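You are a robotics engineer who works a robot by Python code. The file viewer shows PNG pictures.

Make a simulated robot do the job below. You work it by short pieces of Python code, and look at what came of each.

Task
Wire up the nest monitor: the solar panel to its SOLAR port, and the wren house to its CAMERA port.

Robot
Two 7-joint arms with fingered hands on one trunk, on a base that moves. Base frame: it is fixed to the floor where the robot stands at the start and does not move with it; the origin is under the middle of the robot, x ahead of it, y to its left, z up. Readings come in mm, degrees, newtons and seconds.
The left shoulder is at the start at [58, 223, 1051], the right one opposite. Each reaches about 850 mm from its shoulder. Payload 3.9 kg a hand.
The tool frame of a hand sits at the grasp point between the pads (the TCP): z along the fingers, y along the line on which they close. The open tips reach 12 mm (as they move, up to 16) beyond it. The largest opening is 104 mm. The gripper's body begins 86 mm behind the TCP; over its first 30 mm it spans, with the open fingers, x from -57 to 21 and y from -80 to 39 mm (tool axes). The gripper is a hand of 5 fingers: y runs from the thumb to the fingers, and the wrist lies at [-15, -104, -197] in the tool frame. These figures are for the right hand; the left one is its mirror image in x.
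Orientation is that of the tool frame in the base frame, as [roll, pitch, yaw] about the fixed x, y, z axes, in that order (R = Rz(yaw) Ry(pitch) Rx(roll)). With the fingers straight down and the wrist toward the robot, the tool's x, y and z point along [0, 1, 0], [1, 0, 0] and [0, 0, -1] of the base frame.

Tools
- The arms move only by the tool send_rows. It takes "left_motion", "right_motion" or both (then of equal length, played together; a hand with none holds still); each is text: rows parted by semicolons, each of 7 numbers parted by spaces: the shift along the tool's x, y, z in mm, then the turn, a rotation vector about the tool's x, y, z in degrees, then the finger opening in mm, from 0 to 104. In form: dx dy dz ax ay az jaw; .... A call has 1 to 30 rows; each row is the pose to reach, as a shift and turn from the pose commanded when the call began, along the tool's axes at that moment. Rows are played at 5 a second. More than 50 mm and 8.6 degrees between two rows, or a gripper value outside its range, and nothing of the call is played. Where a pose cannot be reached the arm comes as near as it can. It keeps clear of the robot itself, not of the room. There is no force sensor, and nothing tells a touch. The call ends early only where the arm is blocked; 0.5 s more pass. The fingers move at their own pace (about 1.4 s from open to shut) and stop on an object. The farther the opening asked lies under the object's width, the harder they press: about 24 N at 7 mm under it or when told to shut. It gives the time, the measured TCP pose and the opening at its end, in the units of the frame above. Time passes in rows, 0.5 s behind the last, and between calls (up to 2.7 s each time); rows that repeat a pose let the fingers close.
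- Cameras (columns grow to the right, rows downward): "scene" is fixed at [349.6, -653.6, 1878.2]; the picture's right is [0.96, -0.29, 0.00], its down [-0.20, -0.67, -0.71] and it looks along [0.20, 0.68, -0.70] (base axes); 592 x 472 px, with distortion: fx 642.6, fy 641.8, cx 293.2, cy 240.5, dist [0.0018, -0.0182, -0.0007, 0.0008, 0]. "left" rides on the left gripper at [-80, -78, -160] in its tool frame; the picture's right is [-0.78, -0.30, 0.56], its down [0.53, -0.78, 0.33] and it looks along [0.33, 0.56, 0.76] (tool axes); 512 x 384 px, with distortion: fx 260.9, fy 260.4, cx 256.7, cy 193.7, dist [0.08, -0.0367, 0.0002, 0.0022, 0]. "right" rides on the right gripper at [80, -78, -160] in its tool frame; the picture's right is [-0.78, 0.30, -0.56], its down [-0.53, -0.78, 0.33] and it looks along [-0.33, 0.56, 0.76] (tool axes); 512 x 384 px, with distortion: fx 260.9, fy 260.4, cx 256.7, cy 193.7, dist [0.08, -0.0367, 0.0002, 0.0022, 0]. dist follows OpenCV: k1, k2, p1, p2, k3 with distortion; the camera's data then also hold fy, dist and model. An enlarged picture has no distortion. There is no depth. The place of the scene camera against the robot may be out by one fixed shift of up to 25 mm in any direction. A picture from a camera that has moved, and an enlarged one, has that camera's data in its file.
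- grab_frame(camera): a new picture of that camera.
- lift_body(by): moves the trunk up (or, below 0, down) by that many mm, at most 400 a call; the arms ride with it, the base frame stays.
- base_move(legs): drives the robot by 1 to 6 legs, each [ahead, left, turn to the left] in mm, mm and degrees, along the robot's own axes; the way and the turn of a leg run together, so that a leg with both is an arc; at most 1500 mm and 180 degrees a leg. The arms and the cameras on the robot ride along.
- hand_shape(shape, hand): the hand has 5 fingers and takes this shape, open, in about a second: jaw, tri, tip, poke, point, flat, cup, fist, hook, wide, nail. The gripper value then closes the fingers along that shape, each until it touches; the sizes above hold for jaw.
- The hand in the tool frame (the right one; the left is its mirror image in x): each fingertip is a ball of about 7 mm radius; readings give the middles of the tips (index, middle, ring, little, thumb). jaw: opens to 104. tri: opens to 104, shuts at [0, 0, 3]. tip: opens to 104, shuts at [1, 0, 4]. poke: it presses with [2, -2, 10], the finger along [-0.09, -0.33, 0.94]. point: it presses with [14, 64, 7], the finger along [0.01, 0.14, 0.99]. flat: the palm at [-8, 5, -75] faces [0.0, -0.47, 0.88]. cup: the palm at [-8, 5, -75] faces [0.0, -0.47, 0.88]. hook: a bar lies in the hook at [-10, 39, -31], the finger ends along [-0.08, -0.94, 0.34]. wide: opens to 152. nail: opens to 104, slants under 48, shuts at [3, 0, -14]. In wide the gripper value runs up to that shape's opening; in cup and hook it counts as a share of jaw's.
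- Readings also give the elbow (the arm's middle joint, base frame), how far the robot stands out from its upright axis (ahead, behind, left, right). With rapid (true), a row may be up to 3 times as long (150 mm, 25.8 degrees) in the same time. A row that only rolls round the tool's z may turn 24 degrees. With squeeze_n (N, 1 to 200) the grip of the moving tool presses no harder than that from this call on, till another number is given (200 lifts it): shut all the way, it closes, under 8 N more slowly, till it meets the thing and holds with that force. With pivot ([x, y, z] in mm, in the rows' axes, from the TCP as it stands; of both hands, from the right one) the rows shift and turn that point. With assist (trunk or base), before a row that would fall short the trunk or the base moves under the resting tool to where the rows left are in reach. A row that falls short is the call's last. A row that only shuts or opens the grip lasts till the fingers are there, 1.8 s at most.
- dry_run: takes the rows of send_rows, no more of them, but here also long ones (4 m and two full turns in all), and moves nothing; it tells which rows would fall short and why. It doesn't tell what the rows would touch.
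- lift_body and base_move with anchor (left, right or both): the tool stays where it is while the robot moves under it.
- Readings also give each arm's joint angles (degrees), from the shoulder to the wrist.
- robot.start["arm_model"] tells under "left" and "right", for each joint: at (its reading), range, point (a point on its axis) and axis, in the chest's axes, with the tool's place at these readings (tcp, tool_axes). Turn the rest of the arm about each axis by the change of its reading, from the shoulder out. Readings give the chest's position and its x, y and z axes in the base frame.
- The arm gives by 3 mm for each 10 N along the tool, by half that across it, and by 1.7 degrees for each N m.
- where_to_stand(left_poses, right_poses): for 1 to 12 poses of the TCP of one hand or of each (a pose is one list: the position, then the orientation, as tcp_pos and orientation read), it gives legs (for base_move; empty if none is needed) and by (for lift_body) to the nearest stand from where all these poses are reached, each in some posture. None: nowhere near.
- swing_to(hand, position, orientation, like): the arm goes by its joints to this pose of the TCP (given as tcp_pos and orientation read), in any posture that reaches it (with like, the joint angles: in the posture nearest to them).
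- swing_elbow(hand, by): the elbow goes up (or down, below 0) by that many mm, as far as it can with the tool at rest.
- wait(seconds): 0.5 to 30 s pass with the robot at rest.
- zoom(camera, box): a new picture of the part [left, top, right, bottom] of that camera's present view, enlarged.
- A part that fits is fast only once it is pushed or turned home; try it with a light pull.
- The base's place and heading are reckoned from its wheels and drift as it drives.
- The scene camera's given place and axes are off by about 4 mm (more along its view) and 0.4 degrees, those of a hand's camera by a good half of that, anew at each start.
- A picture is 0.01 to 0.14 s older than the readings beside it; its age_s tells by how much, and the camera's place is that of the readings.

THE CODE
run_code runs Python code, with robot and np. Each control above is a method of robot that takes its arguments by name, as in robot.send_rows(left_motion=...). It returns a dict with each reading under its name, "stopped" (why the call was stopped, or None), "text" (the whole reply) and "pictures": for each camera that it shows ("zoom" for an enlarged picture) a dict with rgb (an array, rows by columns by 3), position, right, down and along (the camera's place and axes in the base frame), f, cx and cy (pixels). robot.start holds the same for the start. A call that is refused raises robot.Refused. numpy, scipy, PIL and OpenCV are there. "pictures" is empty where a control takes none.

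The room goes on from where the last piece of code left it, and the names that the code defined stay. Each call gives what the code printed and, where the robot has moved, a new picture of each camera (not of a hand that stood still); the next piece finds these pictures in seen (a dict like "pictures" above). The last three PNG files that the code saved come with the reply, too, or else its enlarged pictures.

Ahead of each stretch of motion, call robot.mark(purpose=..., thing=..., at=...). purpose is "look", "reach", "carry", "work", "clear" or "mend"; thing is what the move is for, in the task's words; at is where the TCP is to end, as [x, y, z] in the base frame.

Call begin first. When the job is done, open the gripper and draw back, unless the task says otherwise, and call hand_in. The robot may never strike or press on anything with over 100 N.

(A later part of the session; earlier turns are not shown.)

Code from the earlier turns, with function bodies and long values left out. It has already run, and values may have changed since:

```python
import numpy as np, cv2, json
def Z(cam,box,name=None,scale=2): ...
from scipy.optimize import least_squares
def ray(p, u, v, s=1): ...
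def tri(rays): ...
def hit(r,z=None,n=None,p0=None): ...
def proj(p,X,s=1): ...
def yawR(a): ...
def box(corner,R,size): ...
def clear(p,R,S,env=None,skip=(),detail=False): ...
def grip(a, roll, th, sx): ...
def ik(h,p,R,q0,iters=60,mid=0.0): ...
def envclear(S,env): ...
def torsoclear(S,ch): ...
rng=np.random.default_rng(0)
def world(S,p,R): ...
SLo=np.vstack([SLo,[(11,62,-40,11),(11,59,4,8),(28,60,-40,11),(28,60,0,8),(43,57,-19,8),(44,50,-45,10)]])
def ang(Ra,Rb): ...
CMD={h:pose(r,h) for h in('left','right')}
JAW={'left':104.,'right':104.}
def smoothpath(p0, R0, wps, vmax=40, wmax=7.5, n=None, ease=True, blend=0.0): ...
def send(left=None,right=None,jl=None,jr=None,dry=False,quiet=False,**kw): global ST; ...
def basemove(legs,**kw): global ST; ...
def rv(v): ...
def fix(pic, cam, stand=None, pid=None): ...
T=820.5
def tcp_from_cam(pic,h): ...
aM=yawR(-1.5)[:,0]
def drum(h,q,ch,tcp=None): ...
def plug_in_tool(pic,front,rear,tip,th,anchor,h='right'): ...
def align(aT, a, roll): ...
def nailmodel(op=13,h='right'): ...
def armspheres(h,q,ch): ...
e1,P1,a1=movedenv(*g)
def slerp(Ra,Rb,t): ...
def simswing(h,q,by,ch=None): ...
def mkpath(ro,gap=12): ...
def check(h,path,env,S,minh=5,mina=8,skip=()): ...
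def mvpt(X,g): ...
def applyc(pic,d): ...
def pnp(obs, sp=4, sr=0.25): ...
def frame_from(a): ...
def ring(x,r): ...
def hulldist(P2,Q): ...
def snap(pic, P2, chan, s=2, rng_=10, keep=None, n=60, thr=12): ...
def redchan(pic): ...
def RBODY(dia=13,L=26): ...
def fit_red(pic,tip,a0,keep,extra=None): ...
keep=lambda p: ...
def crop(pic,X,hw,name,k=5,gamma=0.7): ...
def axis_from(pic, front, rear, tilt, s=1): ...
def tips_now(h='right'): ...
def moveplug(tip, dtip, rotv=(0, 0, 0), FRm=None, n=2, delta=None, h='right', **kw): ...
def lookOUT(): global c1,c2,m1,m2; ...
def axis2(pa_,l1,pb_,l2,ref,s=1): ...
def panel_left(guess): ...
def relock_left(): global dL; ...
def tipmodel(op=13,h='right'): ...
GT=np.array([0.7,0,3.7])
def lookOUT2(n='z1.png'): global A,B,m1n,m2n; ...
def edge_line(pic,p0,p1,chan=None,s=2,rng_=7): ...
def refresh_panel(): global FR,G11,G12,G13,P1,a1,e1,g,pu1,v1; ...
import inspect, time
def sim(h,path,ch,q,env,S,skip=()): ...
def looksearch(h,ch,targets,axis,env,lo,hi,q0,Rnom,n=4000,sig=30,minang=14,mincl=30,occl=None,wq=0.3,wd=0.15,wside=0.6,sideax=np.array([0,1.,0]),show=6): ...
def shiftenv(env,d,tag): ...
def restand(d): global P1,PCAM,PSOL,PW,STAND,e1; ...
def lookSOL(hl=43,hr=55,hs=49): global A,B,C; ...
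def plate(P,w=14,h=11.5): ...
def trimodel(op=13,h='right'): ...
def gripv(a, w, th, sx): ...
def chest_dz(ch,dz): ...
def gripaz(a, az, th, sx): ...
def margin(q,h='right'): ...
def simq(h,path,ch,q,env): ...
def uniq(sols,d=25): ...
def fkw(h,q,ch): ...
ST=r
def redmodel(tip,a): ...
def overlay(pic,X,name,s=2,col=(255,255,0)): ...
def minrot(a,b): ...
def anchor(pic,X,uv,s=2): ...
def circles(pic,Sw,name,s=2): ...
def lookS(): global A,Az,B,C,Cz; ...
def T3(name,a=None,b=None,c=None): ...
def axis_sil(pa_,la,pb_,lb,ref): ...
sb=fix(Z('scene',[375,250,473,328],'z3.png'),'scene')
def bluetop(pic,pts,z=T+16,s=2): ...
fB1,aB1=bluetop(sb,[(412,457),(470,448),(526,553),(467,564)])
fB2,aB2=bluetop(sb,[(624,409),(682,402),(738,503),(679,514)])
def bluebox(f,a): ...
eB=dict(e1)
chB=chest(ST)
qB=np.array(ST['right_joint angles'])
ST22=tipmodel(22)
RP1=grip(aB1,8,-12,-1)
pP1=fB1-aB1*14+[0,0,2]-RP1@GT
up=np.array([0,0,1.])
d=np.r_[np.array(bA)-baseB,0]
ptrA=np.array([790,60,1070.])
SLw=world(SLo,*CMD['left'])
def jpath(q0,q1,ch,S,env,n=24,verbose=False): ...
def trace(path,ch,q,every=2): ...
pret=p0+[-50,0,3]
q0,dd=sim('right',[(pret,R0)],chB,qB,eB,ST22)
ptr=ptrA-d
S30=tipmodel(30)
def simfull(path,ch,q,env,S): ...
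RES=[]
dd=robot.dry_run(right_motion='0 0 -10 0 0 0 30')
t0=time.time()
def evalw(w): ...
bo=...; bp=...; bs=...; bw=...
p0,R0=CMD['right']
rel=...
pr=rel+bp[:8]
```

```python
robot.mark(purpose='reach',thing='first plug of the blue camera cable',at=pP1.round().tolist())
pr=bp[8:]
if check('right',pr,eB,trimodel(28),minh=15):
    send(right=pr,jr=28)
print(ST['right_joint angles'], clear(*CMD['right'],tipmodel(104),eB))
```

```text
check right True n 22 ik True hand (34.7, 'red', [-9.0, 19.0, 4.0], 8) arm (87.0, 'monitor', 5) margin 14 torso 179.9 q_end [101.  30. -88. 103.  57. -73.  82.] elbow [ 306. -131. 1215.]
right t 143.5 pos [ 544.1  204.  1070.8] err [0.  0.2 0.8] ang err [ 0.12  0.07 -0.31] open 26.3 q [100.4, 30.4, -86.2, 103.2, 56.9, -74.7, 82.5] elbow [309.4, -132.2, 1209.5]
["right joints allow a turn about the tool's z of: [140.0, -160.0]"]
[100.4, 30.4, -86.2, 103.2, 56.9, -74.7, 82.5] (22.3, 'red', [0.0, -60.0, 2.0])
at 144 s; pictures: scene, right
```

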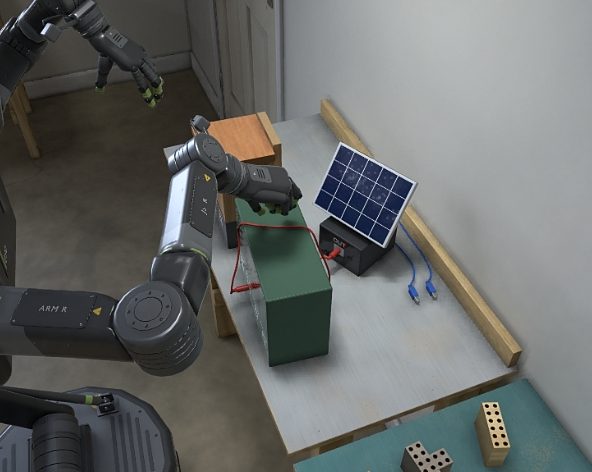

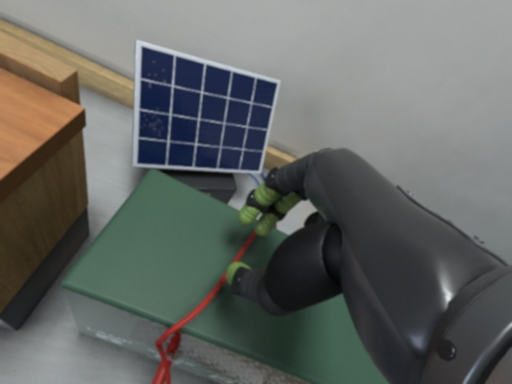

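```python
dxy=np.array([243,-141,0.])
print(min(clear(CMD['right'][0]+dxy*t,CMD['right'][1],trimodel(28),eB)[:2] for t in np.linspace(0,1,12)),min(clear(CMD['left'][0]+dxy*t,CMD['left'][1],SLo,eB)[:2] for t in np.linspace(0,1,12)))
r=basemove([[243,-141,0]])
r=robot.hand_shape(shape='tip',hand='right'); ST=r; JAW['right']=104
kb=Z('right',[0,0,512,384],'z2.png')
```

```text
(36.5, 'monitor') (38.4, 'wren')
time_s: 145.9
left_tcp_pos: [568.6, 394.1, 1147.1]
left_orientation: [-174.4, -2.2, 59.3]
left_opening: 103.5
left_shape: jaw
left_fingertips: [[-5.4, 58.5, 2.7], [11.3, 58.9, 3.6], [28.2, 59.6, -0.5], [42.6, 57.1, -19.0], [-0.3, -58.9, 1.6]]
left_joint angles: [82.0, 74.8, -35.4, 125.6, 101.3, -98.6, 20.7]
left_elbow: [357.2, 637.3, 1167.4]
right_tcp_pos: [789.7, 64.3, 1069.5]
right_orientation: [171.7, -12.0, 90.0]
right_opening: 26.3
right_shape: tri
right_fingertips: [[9.3, 20.5, 4.4], [-8.9, 21.5, 4.2], [-24.8, -7.2, -55.6], [-36.2, -9.5, -62.5], [0.2, -21.8, 3.0]]
right_joint angles: [100.4, 30.4, -86.2, 103.3, 56.7, -74.6, 82.5]
right_elbow: [554.4, -268.5, 1211.3]
robot x, y, heading: [236.9, 97.3, 0.3]
chest position: [223.1, 98.9, 1169.8]
chest axes: [[0.999, 0.0062, -0.0445], [-0.0062, 1.0, -0.0007], [0.0445, 0.001, 0.999]]
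at 147 s; pictures: scene, right, left, z2.png
```

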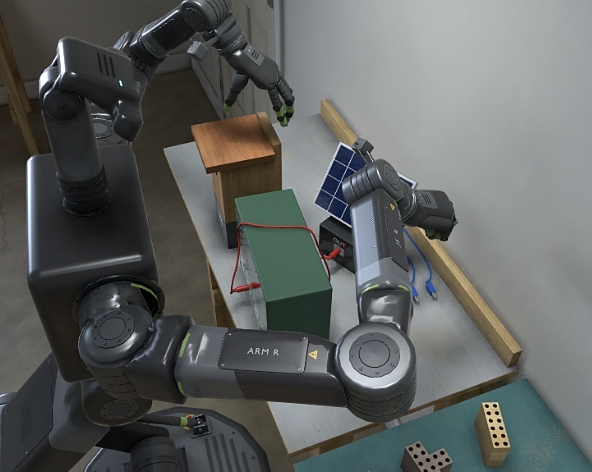

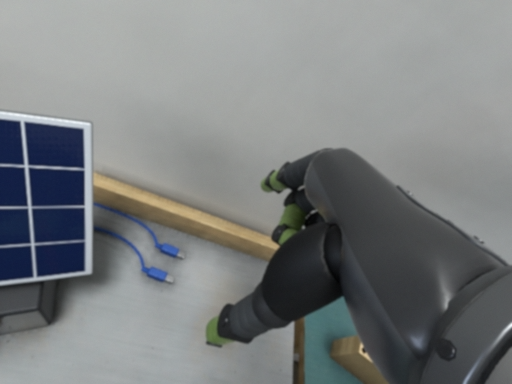

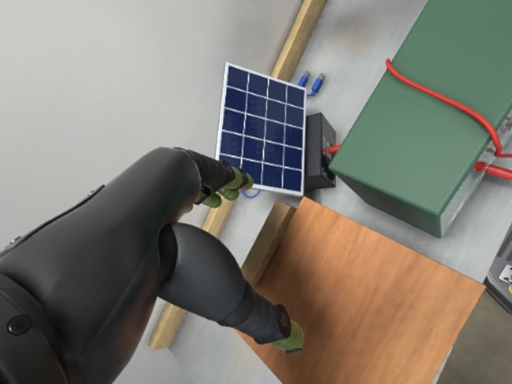

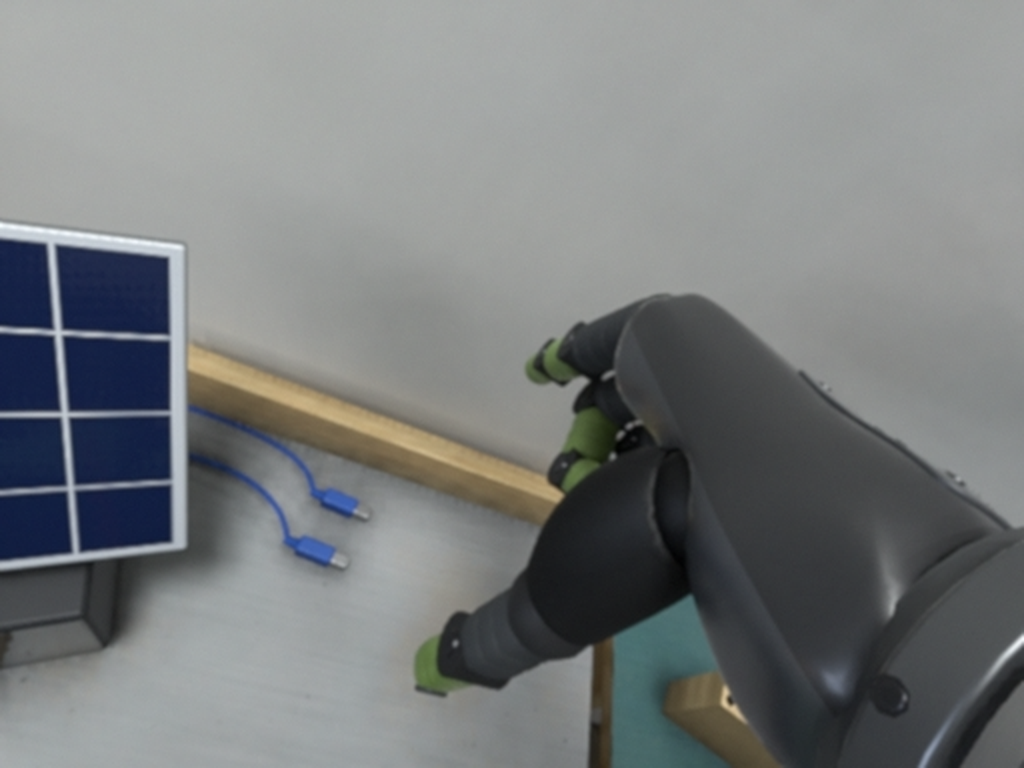

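```python
kb=fix(Z('right',[120,230,206,294],'z2.png'),'right')
def bluemodel(f,a,upv=np.array([0,0,1.])):
    # f: centre of the body's front face; upv along the plug's wide side
    u=upv-(upv@a)*a; u/=np.linalg.norm(u); v=np.cross(u,a); P=[]
    def boxedges(x0,x1,hv,hu):
        for s1 in(-1,1):
            for s2 in(-1,1):
                for t in np.linspace(x0,x1,9): P.append(f+a*t+v*hv*s1+u*hu*s2)
        for x in(x0,x1):
            for t in np.linspace(-1,1,7):
                for s1 in(-1,1): P.append(f+a*x+v*hv*t+u*hu*s1); P.append(f+a*x+v*hv*s1+u*hu*t)
    boxedges(-25,0,5.35,8); boxedges(0,10.5,3.7,6.1); P.append(f+a*13); P.append(f-a*34)
    return np.array(P)
overlay(kb,np.vstack([bluemodel(fB1,aB1),bluemodel(fB2,aB2)]),'z1.png')
```

```text
at 147 s; pictures: z2.png, z1.png
```

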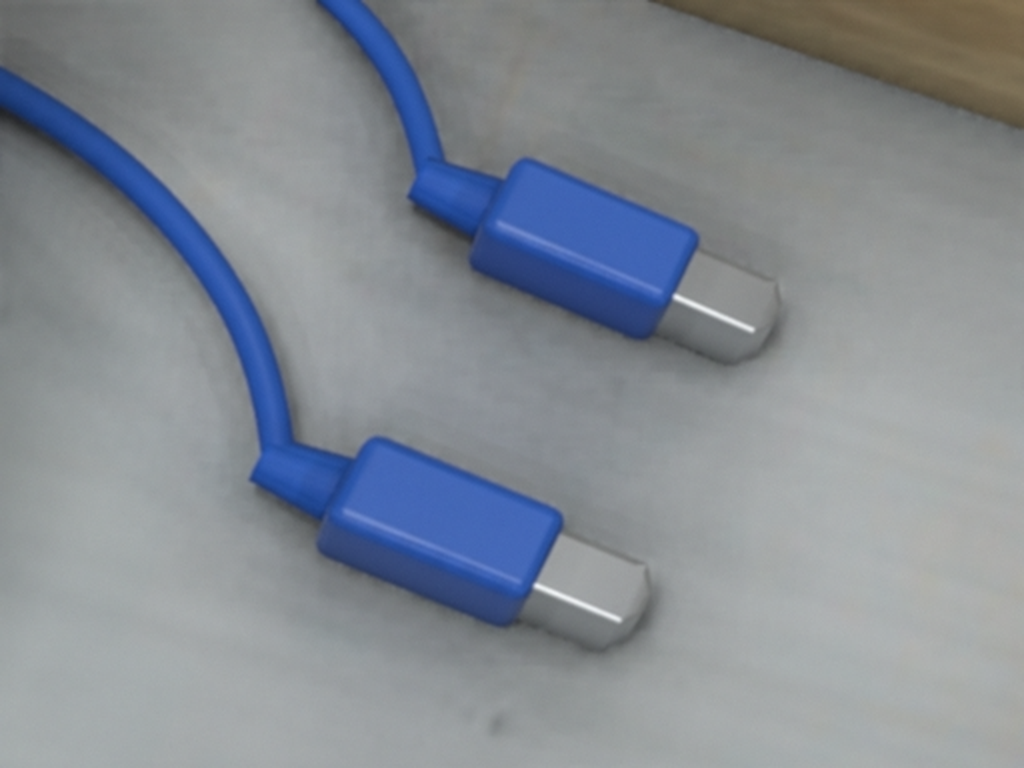

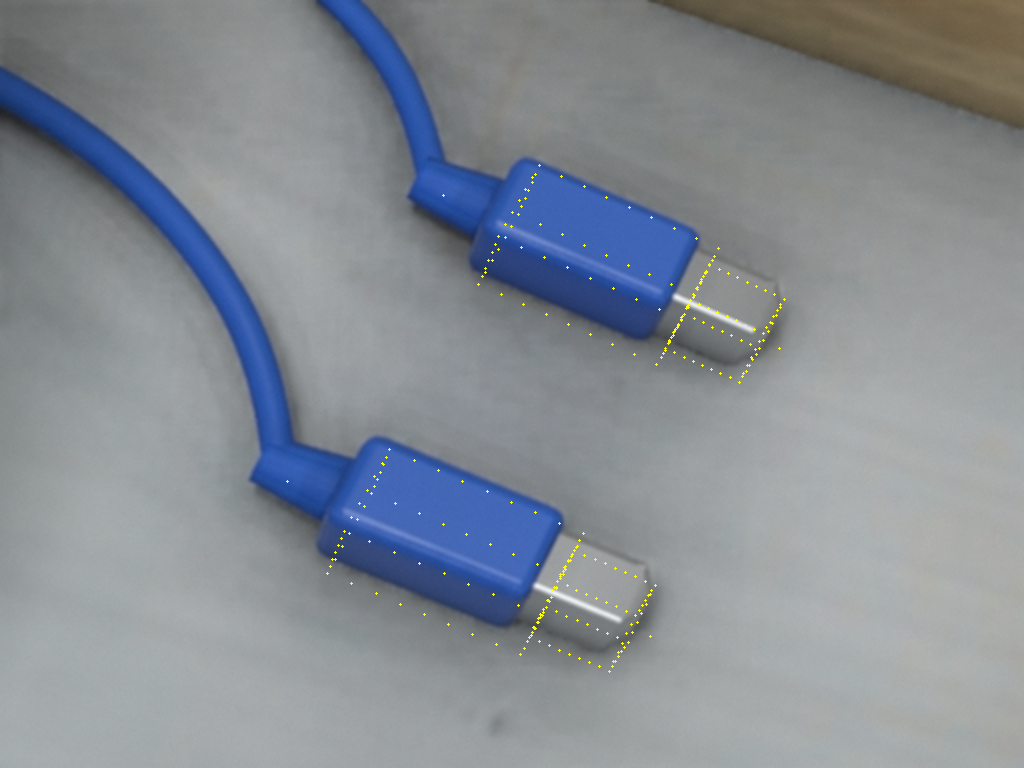

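```python
print(kb['position'])
# silhouette points of B1 (2x px): blue body and metal tongue, in the right and scene pictures
body_r=[(375,436),(470,473),(560,510),(564,523),(510,624),(497,624),(410,590),(322,555),(317,544),(335,499),(362,447)]
met_r=[(580,540),(640,561),(650,583),(641,615),(625,638),(600,648),(560,633),(530,622)]
body_s=[(470,448),(500,503),(525,551),(458,612),(430,562),(404,510),(412,459),(440,452)]
met_s=[(533,585),(543,608),(537,645),(525,660),(502,661),(490,652),(478,630)]
def rbox(c,Fm,h,r):
    sg=np.array([[a,b,c_] for a in(-1,1) for b in(-1,1) for c_ in(-1,1)]); sp=rng0*r
    return (c+((sg*(np.array(h)-r))[:,None]+sp[None]).reshape(-1,3)@Fm.T)
rng0=np.random.default_rng(1).normal(size=(60,3)); rng0/=np.linalg.norm(rng0,axis=1)[:,None]
def geo(x,off):
    a=yawR(x[2])[:,0]; Fm=frame_from(a); L,W,H,ml,mw,mh=x[3:9]; f=np.array([x[0],x[1],T+H/2])+off
    Bd=rbox(f-a*L/2,Fm,(L/2,W/2,H/2),1.2)
    M=np.vstack([rbox(f+a*(ml-2)/2-a*3,Fm,((ml-2)/2+3,mw/2,mh/2),0.6),rbox(f+a*(ml-1),Fm,(1,mw/2-1.8,mh/2-1.8),0.3)])
    return Bd,M
def fun(x):
    Bd,M=geo(x,np.array([x[9],x[10],x[11]])); Bs,Ms=geo(x,np.zeros(3))
    return np.r_[hulldist(proj(kb,Bd,2),np.array(body_r,float)),hulldist(proj(kb,M,2),np.array(met_r,float)),hulldist(proj(sb,Bs,2),np.array(body_s,float)),hulldist(proj(sb,Ms,2),np.array(met_s,float)),x[11]/2]
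s=least_squares(fun,[821.5,102.4,-91.6,25,11,15,12,7.5,12,0,2,0]); print(s.x.round(2),np.sqrt((s.fun**2).mean()))
```

```text
[ 685.76  113.65 1231.53]
[822.49 103.12 -90.65  25.57  11.    15.56  13.42   7.38  13.42   2.39   1.7   -4.2 ] 0.9940124624788654
at 147 s; pictures: none, as the robot has not moved
```

```python
sh=np.array([0.7,2.5,0]); restand(sh); fB1=fB1+sh; fB2=fB2+sh; aB1=yawR(-91)[:,0]; aB2=yawR(-91.5)[:,0]
eB=dict(e1); eB['B1']=bluebox(fB1,aB1); eB['B2']=bluebox(fB2,aB2); eB['red']=box((440,195,855),np.eye(3),(50,55,175))
RP1=grip(aB1,4,-12,-1); pP1=fB1-aB1*15-RP1@GT; pP1[2]=833
p0,R0=CMD['right']
pr=smoothpath(p0,R0,[(pP1+[-4,-10,110],RP1),(pP1+up*24,RP1)],vmax=35,blend=1)
jr=list(np.linspace(90,21,6))+[21]*(len(pr)-6)
print([clear(p,R,tipmodel(j+25),eB)[:2] for (p,R),j in zip(pr,jr)])
if check('right',pr,eB,tipmodel(40)): send(right=pr,jr=jr,squeeze_n=18)
print(ST['right_fingertips'])
k2=Z('right',[196,190,324,286],'z2.png')
C=fix(Z('scene',[375,250,473,328],'z3.png'),'scene')
```

```text
[(71.7, 'wall'), (70.9, 'wall'), (70.2, 'wall'), (69.9, 'wall'), (58.3, 'panel'), (56.1, 'B2'), (23.9, 'B2'), (12.8, 'B2')]
check right True n 8 ik True hand (13.6, 'B2', [1.0, 26.0, 4.0], 7) arm (35.1, 'monitor', 7) margin 41 torso 165.3 q_end [ 80.  18. -96.  83.  39. -58.  88.] elbow [ 573. -201. 1101.]
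right t 149.0 pos [822.1 118.5 858. ] err [-0.14  0.08  1.  ] ang err [ 0.03 -0.01 -0.15] open 22.3 q [81.0, 17.8, -96.4, 84.2, 39.5, -58.8, 88.4] elbow [574.0, -205.5, 1102.6]
["right joints allow a turn about the tool's z of: [90.0, -40.0]"]
[[1.2, 14.3, 3.3], [-9.4, -4.2, -47.7], [-24.8, -7.2, -55.6], [-35.3, -7.7, -62.7], [1.2, -16.6, 1.3]]
at 149 s; pictures: scene, right, z2.png, z3.png
```

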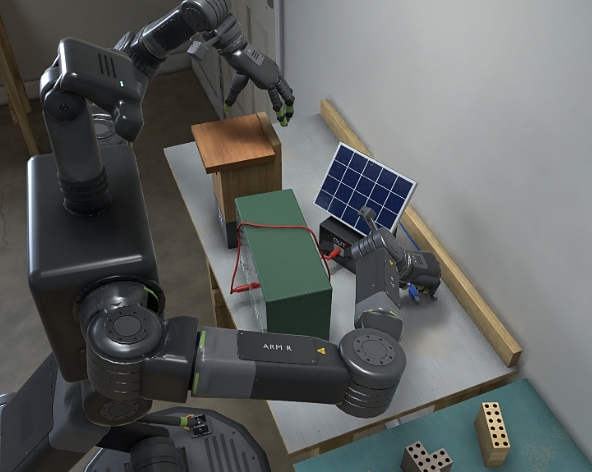

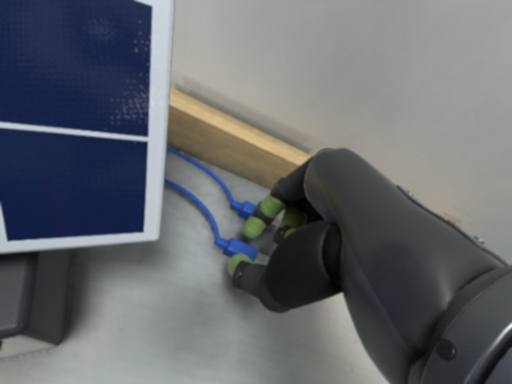

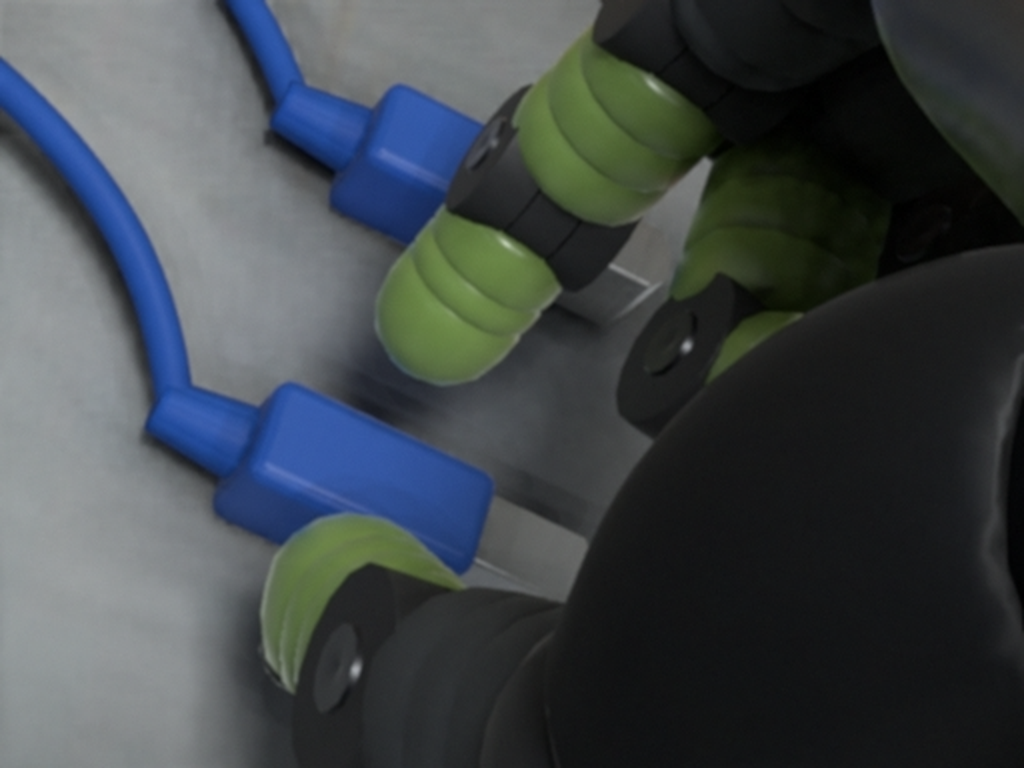

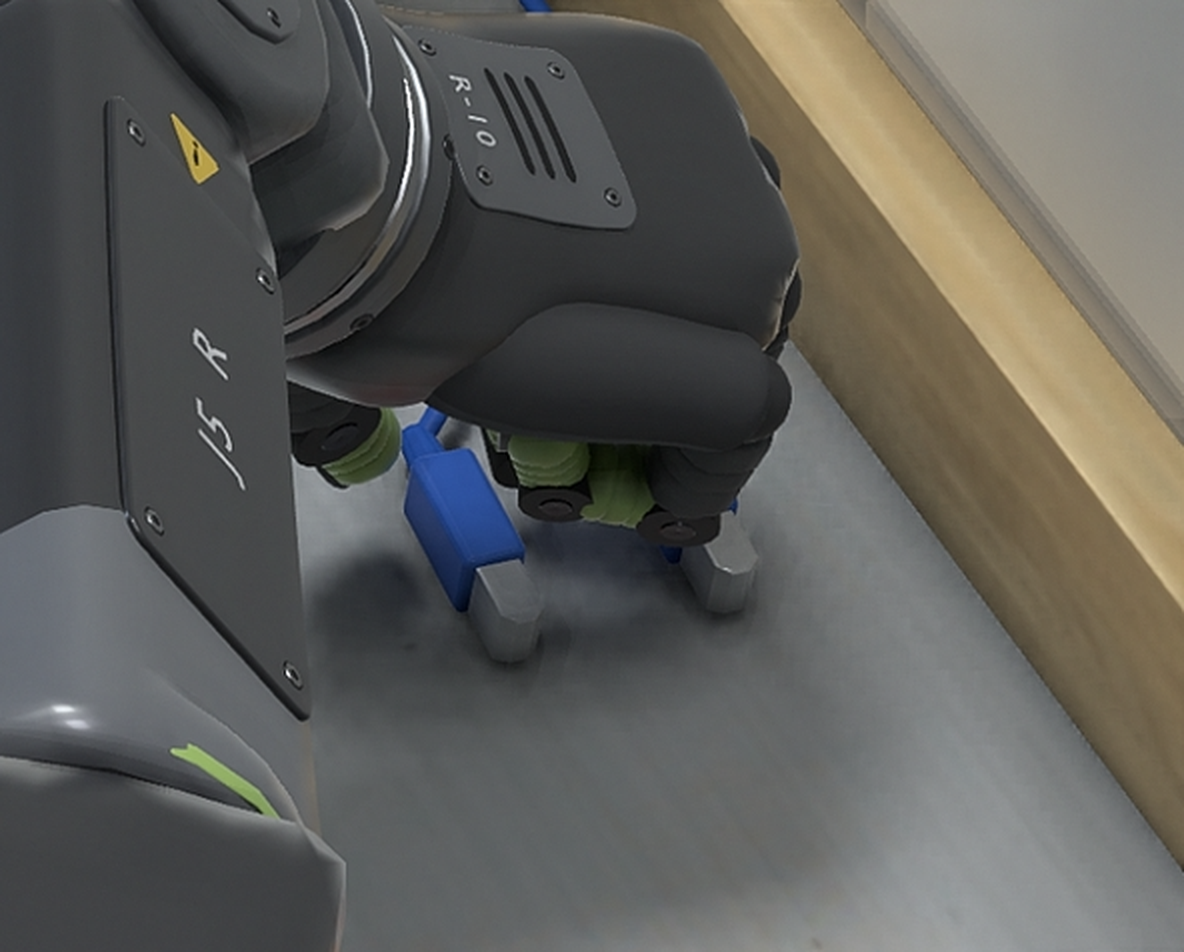

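```python
kf=fix(k2,'right')
f_,a_=bluetop(kf,[(285,380),(257,468),(467,566),(497,476)],z=T+15.5)
tt,e_=tri([ray(kf,358,606,2),ray(C,362,443,2)]); print('thumb',tt,e_)
p0,R0=CMD['right']; pc,Rc=tcp_from_cam(robot.grab_frame(camera='right')['pictures']['right'],'right'); print(pc,p0)
for zt in (3.5,6.5):
    ti=hit(ray(kf,447,313,2),n=Rc[:,2],p0=pc+Rc[:,2]*zt); tt=hit(ray(kf,358,606,2),n=Rc[:,2],p0=pc+Rc[:,2]*(zt-1.5))
    mid=(ti+tt)/2+Rc[:,1]*0.6; print(zt,ti,tt,'mid',mid,'to target',(f_-a_*15-mid))
print(proj(C,np.array([fB1+up*8]),2))
```

```text
front [823.85 107.45 836.  ] len 24.3 w 10.1 10.6 yaw -90.4
thumb [802.33 122.24 854.39] [0.1, 0.1]
[820.78 120.94 859.96] [822.24 118.42 857.  ]
3.5 [831.53 123.39 857.69] [801.39 122.89 856.88] mid [817.06 123.13 857.33] to target [  6.9   -0.69 -28.83]
6.5 [833.37 122.57 854.58] [802.7  122.06 853.72] mid [818.63 122.3  854.19] to target [  5.32   0.14 -25.69]
[[496.59 558.85]]
at 149 s; pictures: none, as the robot has not moved
```

```python
p0,R0=CMD['right']; pg=p0+[5.0,0,-23.4]
pr=[(p0+[3,0,-1],R0),(p0+[5,0,-4],R0),(p0+[5,0,-11],R0),(p0+[5,0,-18],R0),(pg+[0,0,1.5],R0),(pg,R0),(pg,R0)]
send(right=pr,jr=[24.5]*6+[0],squeeze_n=16)
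print(ST['right_fingertips'])
k2=Z('right',[196,190,324,286],'z2.png')
```

```text
right t 151.9 pos [824.8 118.6 834.5] err [-2.44  0.18  0.9 ] ang err [-0.07  0.09 -0.13] open 8.1 q [78.4, 16.9, -96.7, 81.3, 37.4, -56.6, 88.3] elbow [572.5, -201.0, 1087.0]
["right joints allow a turn about the tool's z of: [90.0, -40.0]"]
[[3.6, 10.4, 3.9], [-7.3, -2.5, -52.5], [-25.2, -7.0, -60.9], [-36.2, -7.5, -67.9], [-1.4, -9.9, 2.2]]
at 152 s; pictures: scene, right, z2.png
```

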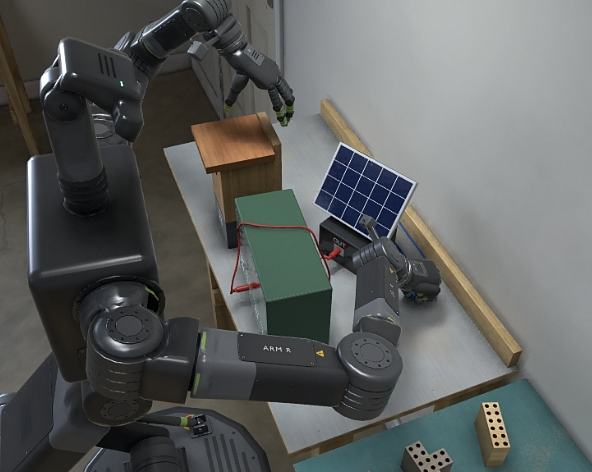

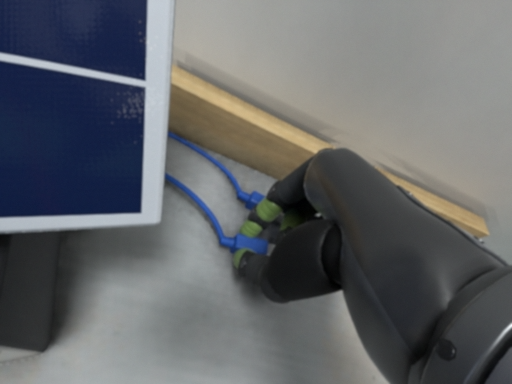

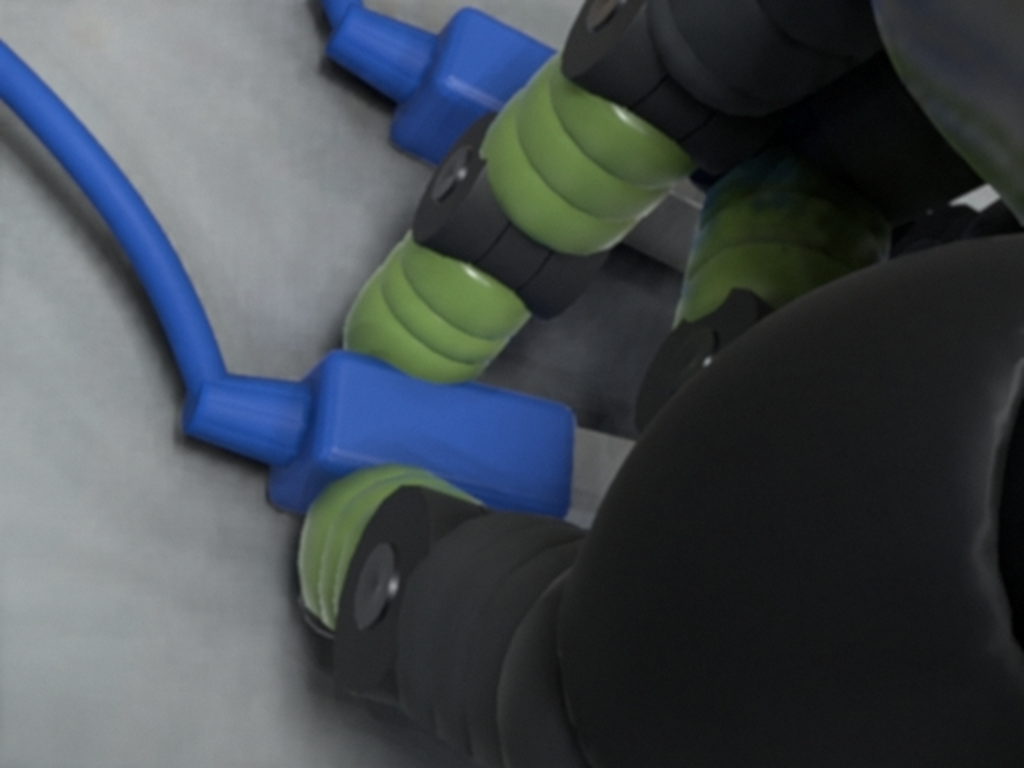

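```python
p0,R0=CMD['right']; RS1=yawR(52)@R0; pS1=np.array([692,-68,833.8])
robot.mark(purpose='carry',thing='first blue plug to open table for a regrip',at=pS1.round().tolist())
pr=[(p0+up*6,R0)]+smoothpath(p0+up*6,R0,[(p0+[-3,-12,22],R0),(np.array([785,15,860.]),slerp(R0,RS1,0.3)),(pS1+[3,3,20],RS1),(pS1,RS1)],vmax=25,blend=0.9)
if check('right',pr,eB,tipmodel(11),skip=('B1','table')): send(right=pr,jr=0,squeeze_n=11)
print(ST['right_fingertips'])
k2=Z('right',[196,190,324,286],'z2.png')
C=fix(Z('scene',[300,220,520,395],'z3.png'),'scene')
```

```text
check right True n 13 ik True hand (6.8, 'B2', [2.0, 19.0, -4.0], 0) arm (34.2, 'monitor', 0) margin 36 torso 162.1 q_end [  85.   56. -108.  101.  107.  -28.  -19.] elbow [ 459. -385. 1137.]
right t 155.2 pos [690.9 -68.5 835.7] err [-1.1 -0.5  1.9] ang err [ 0.04 -0.12 -0.07] open 7.5 q [84.0, 56.9, -106.6, 101.4, 105.0, -29.0, -17.5] elbow [456.6, -386.9, 1134.4]
["right joints allow a turn about the tool's z of: [0.0, -160.0]"]
[[1.2, 10.5, 3.4], [-8.1, -2.0, -57.6], [-25.8, -4.8, -65.2], [-37.5, -6.1, -69.9], [1.1, -11.3, 2.7]]
at 155 s; pictures: scene, right, z2.png, z3.png
```

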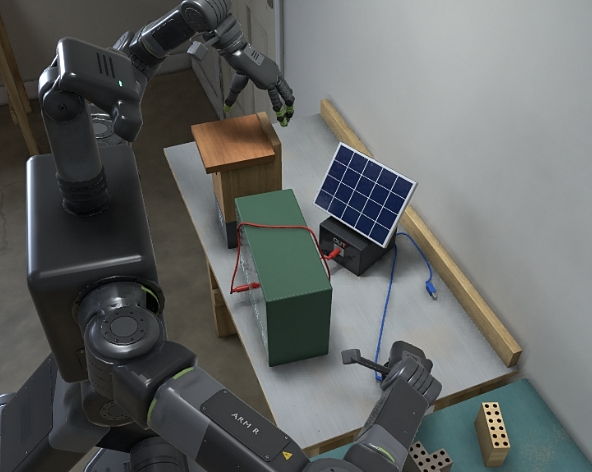

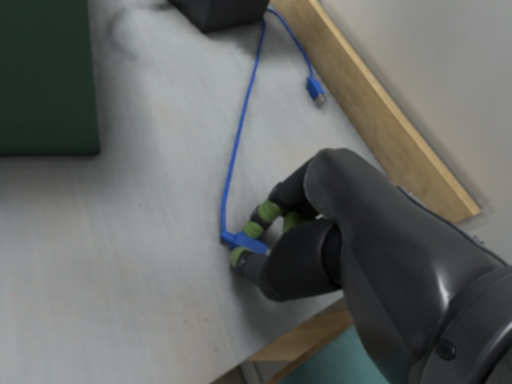

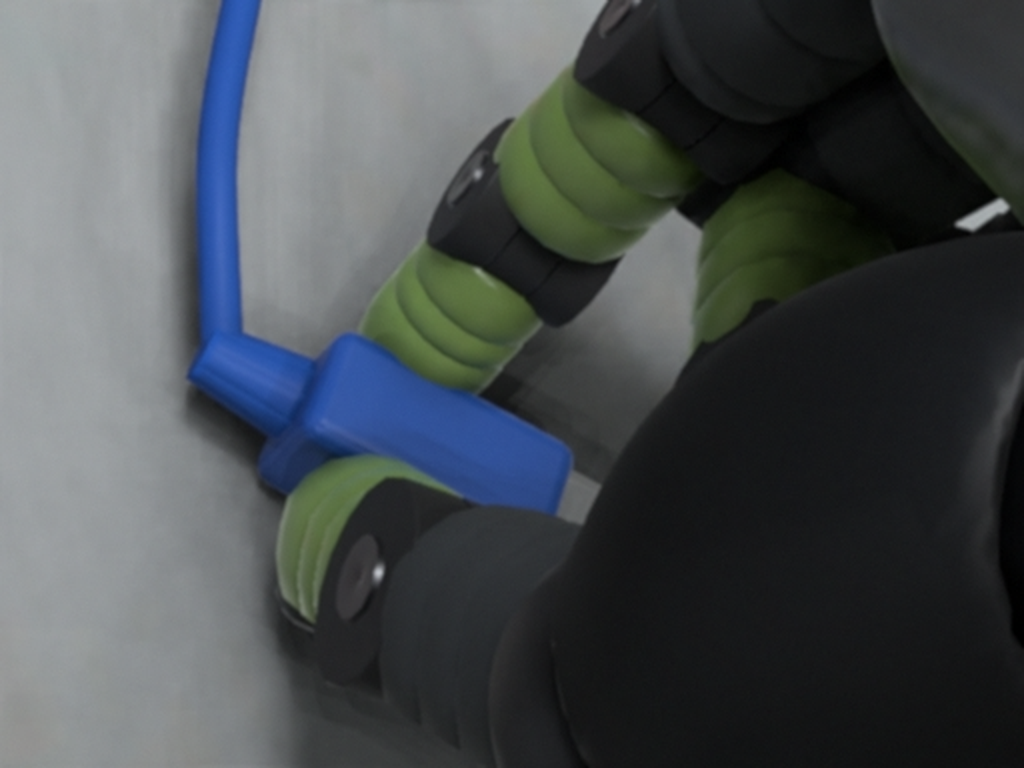

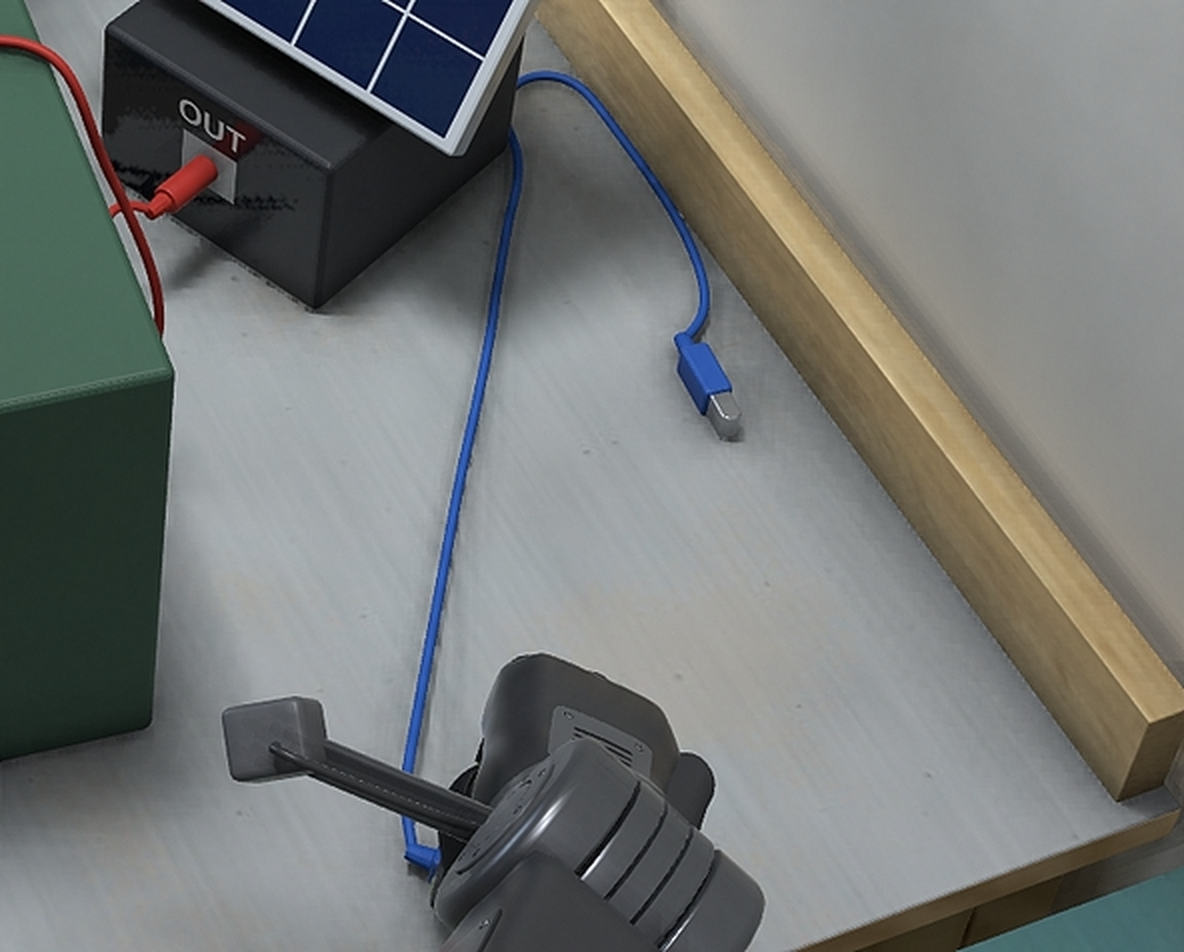

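```python
p0,R0=CMD['right']
fB2r=fB2+[1.6,2.5,0]
RP2=grip(aB2,5,-12,-1); pP2=np.r_[(fB2r-aB2*15-RP2@GT)[:2]+[2.3,-3],833.8]; print(pP2,clear(pP2-[2,0,0],RP2,tipmodel(22),e1,skip=('table',)))
robot.mark(purpose='reach',thing='second plug of the blue camera cable',at=pP2.round().tolist())
pr=[(p0-up*0.7,R0)]*3+[(p0+up*5,R0)]+smoothpath(p0+up*5,R0,[(p0+up*32+[4,4,0],R0),(np.array([800,20,885.]),slerp(R0,RP2,0.85)),(pP2+[-6,-15,42],RP2),(pP2+up*24,RP2)],vmax=32,blend=1)
if check('right',pr,eB,tipmodel(24),skip=('B1','table')): send(right=pr,jr=[14,23,23]+[23]*(len(pr)-3),squeeze_n=11)
print(ST['right_fingertips'])
k2=Z('right',[196,160,324,256],'z2.png'); k3=Z('right',[196,190,324,286],'z1.png')
C=fix(Z('scene',[340,270,500,398],'z3.png'),'scene')
```

```text
[866.26 117.79 833.8 ] (1.4, 'rail', [4.0, 34.0, -34.0])
check right True n 16 ik True hand (5.4, 'rail', [2.0, 27.0, -9.0], 15) arm (59.7, 'monitor', 15) margin 33 torso 156.5 q_end [  85.   13. -102.   72.   46.  -50.   86.] elbow [ 582. -177. 1121.]
right t 160.2 pos [864.9 117.8 858.8] err [-1.36  0.01  1.  ] ang err [0.05 0.11 0.06] open 22.4 q [83.6, 13.8, -100.1, 72.9, 44.3, -51.5, 85.0] elbow [581.7, -182.5, 1113.8]
["right joints allow a turn about the tool's z of: [70.0, -30.0]"]
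[[1.0, 19.3, 3.2], [-10.1, -3.7, -47.0], [-24.7, -6.9, -55.4], [-37.3, -7.5, -62.7], [-0.1, -19.0, 2.7]]
at 160 s; pictures: scene, right, z2.png, z1.png, z3.png
```

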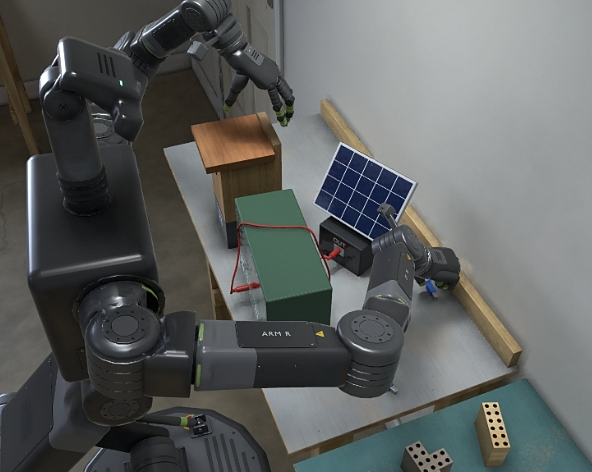

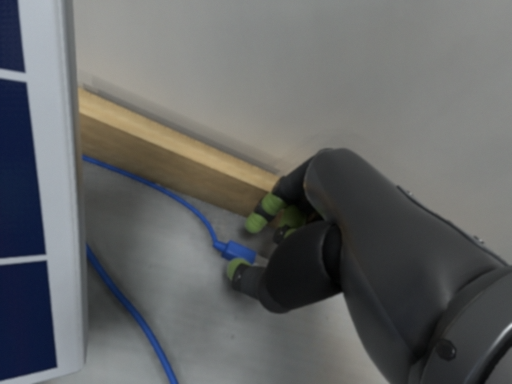

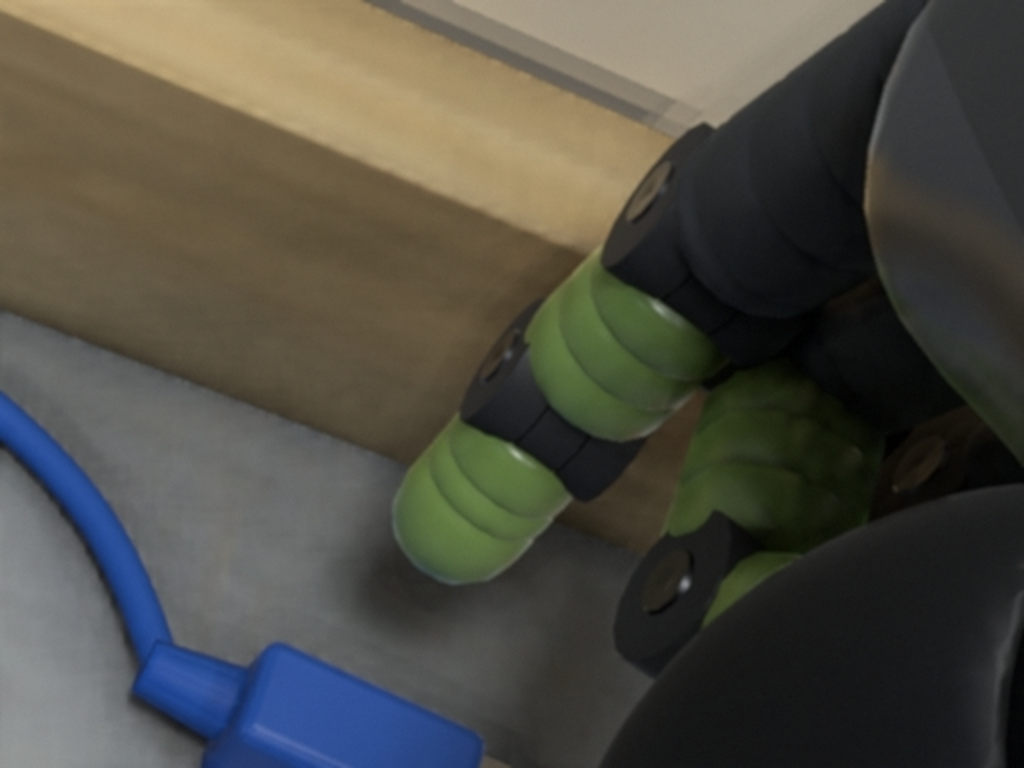

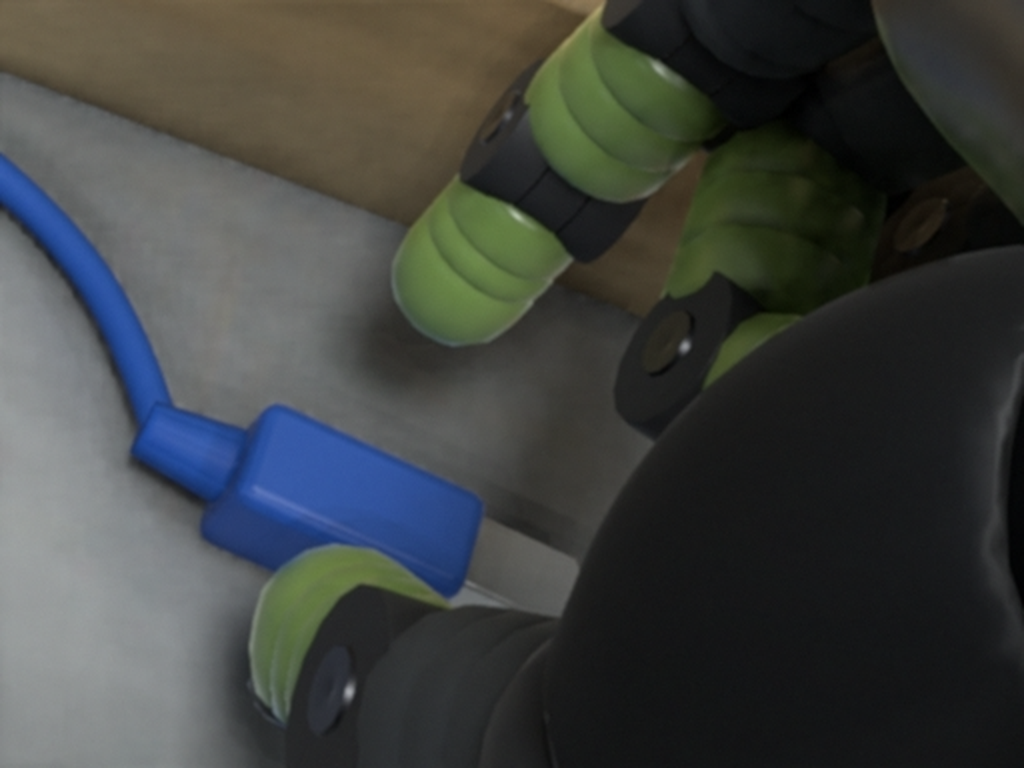

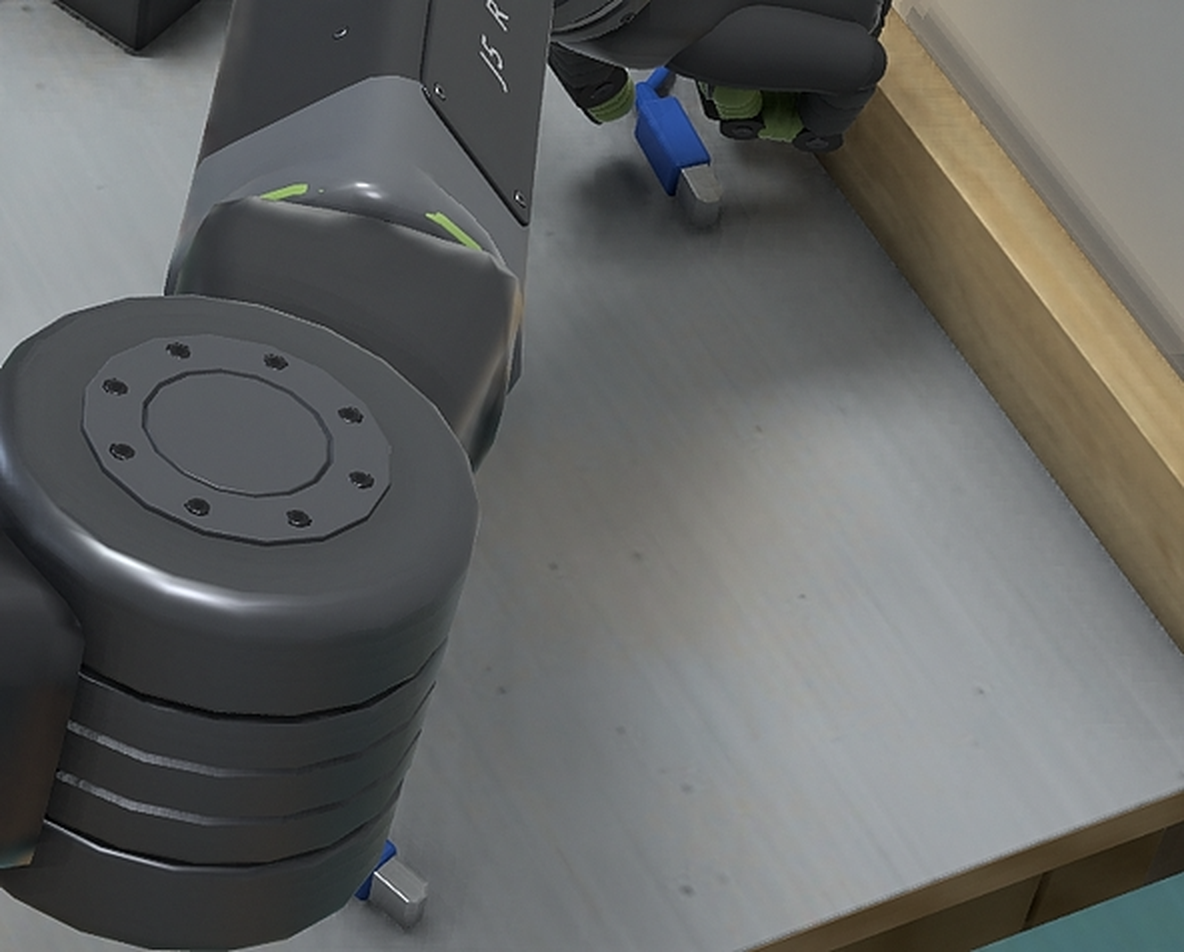

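```python
kf=fix(k3,'right'); kf2=fix(k2,'right')
f_,a_=bluetop(kf,[(273,402),(244,492),(455,598),(486,500)],z=T+15.5)
pc,Rc=tcp_from_cam(robot.grab_frame(camera='right')['pictures']['right'],'right'); print(pc,CMD['right'][0])
ti=hit(ray(kf,461,275,2),n=Rc[:,2],p0=pc+Rc[:,2]*6.5); tt=hit(ray(kf,345,636,2),n=Rc[:,2],p0=pc+Rc[:,2]*5)
mid=(ti+tt)/2+Rc[:,1]*0.6; print(ti,tt,'mid',mid,'to target',(f_-a_*15-mid))
print('rail foot',hit(ray(kf,400,224,2),T),hit(ray(kf,640,318,2),T),'top',hit(ray(kf2,590,252,2),T+50),hit(ray(kf2,300,135,2),T+50))
for u,zz in (((648,192),-31),((503,360),-6)):
    for xx in (11,): print('joint',(hit(ray(kf2,*u,2),n=Rc[:,0],p0=pc+Rc[:,0]*9.5)-pc)@Rc, hit(ray(kf2,*u,2),n=Rc[:,0],p0=pc+Rc[:,0]*9.5))
```

```text
front [861.64 107.1  836.  ] len 24.1 w 10.2 11.2 yaw -91.8
[862.35 119.77 858.46] [866.26 117.79 857.8 ]
[879.44 121.21 853.63] [841.42 121.23 851.77] mid [861.03 121.21 852.75] to target [  1.09   0.89 -24.25]
rail foot [903.4  121.21 820.5 ] [905.94  89.1  820.5 ] top [903.09 120.88 870.5 ] [899.8  152.16 870.5 ]
joint [  9.5   36.48 -26.54] [896.41 122.84 889.38]
joint [ 9.5  23.72 -9.64] [885.18 126.58 871.82]
at 160 s; pictures: none, as the robot has not moved
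```

```python
p0,R0=CMD['right']; R1=rv(aB2*3)@R0; c0=p0+R0@GT; cg=c0+[-0.6,0.5,-22.3]
pr=[(c0+(cg-c0)*t-R1@GT,R1) for t in (0.05,0.3,0.65,0.92,1,1)]
send(right=pr,jr=[19.5]*5+[0],squeeze_n=11)
print(ST['right_fingertips'])
k3=Z('right',[196,190,324,286],'z1.png')
```

```text
right t 162.9 pos [863.7 118.6 835.6] err [-1.78  0.3   0.12] ang err [-0.18  0.17  0.14] open 11.0 q [81.1, 13.5, -101.9, 73.0, 36.8, -49.9, 90.3] elbow [578.7, -182.0, 1100.7]
["right joints allow a turn about the tool's z of: [80.0, -50.0]"]
[[1.0, 11.3, 2.5], [-8.3, -3.2, -52.2], [-25.1, -6.7, -60.8], [-35.9, -6.9, -65.9], [0.3, -10.7, 2.1]]
at 163 s; pictures: scene, right, z1.png
```

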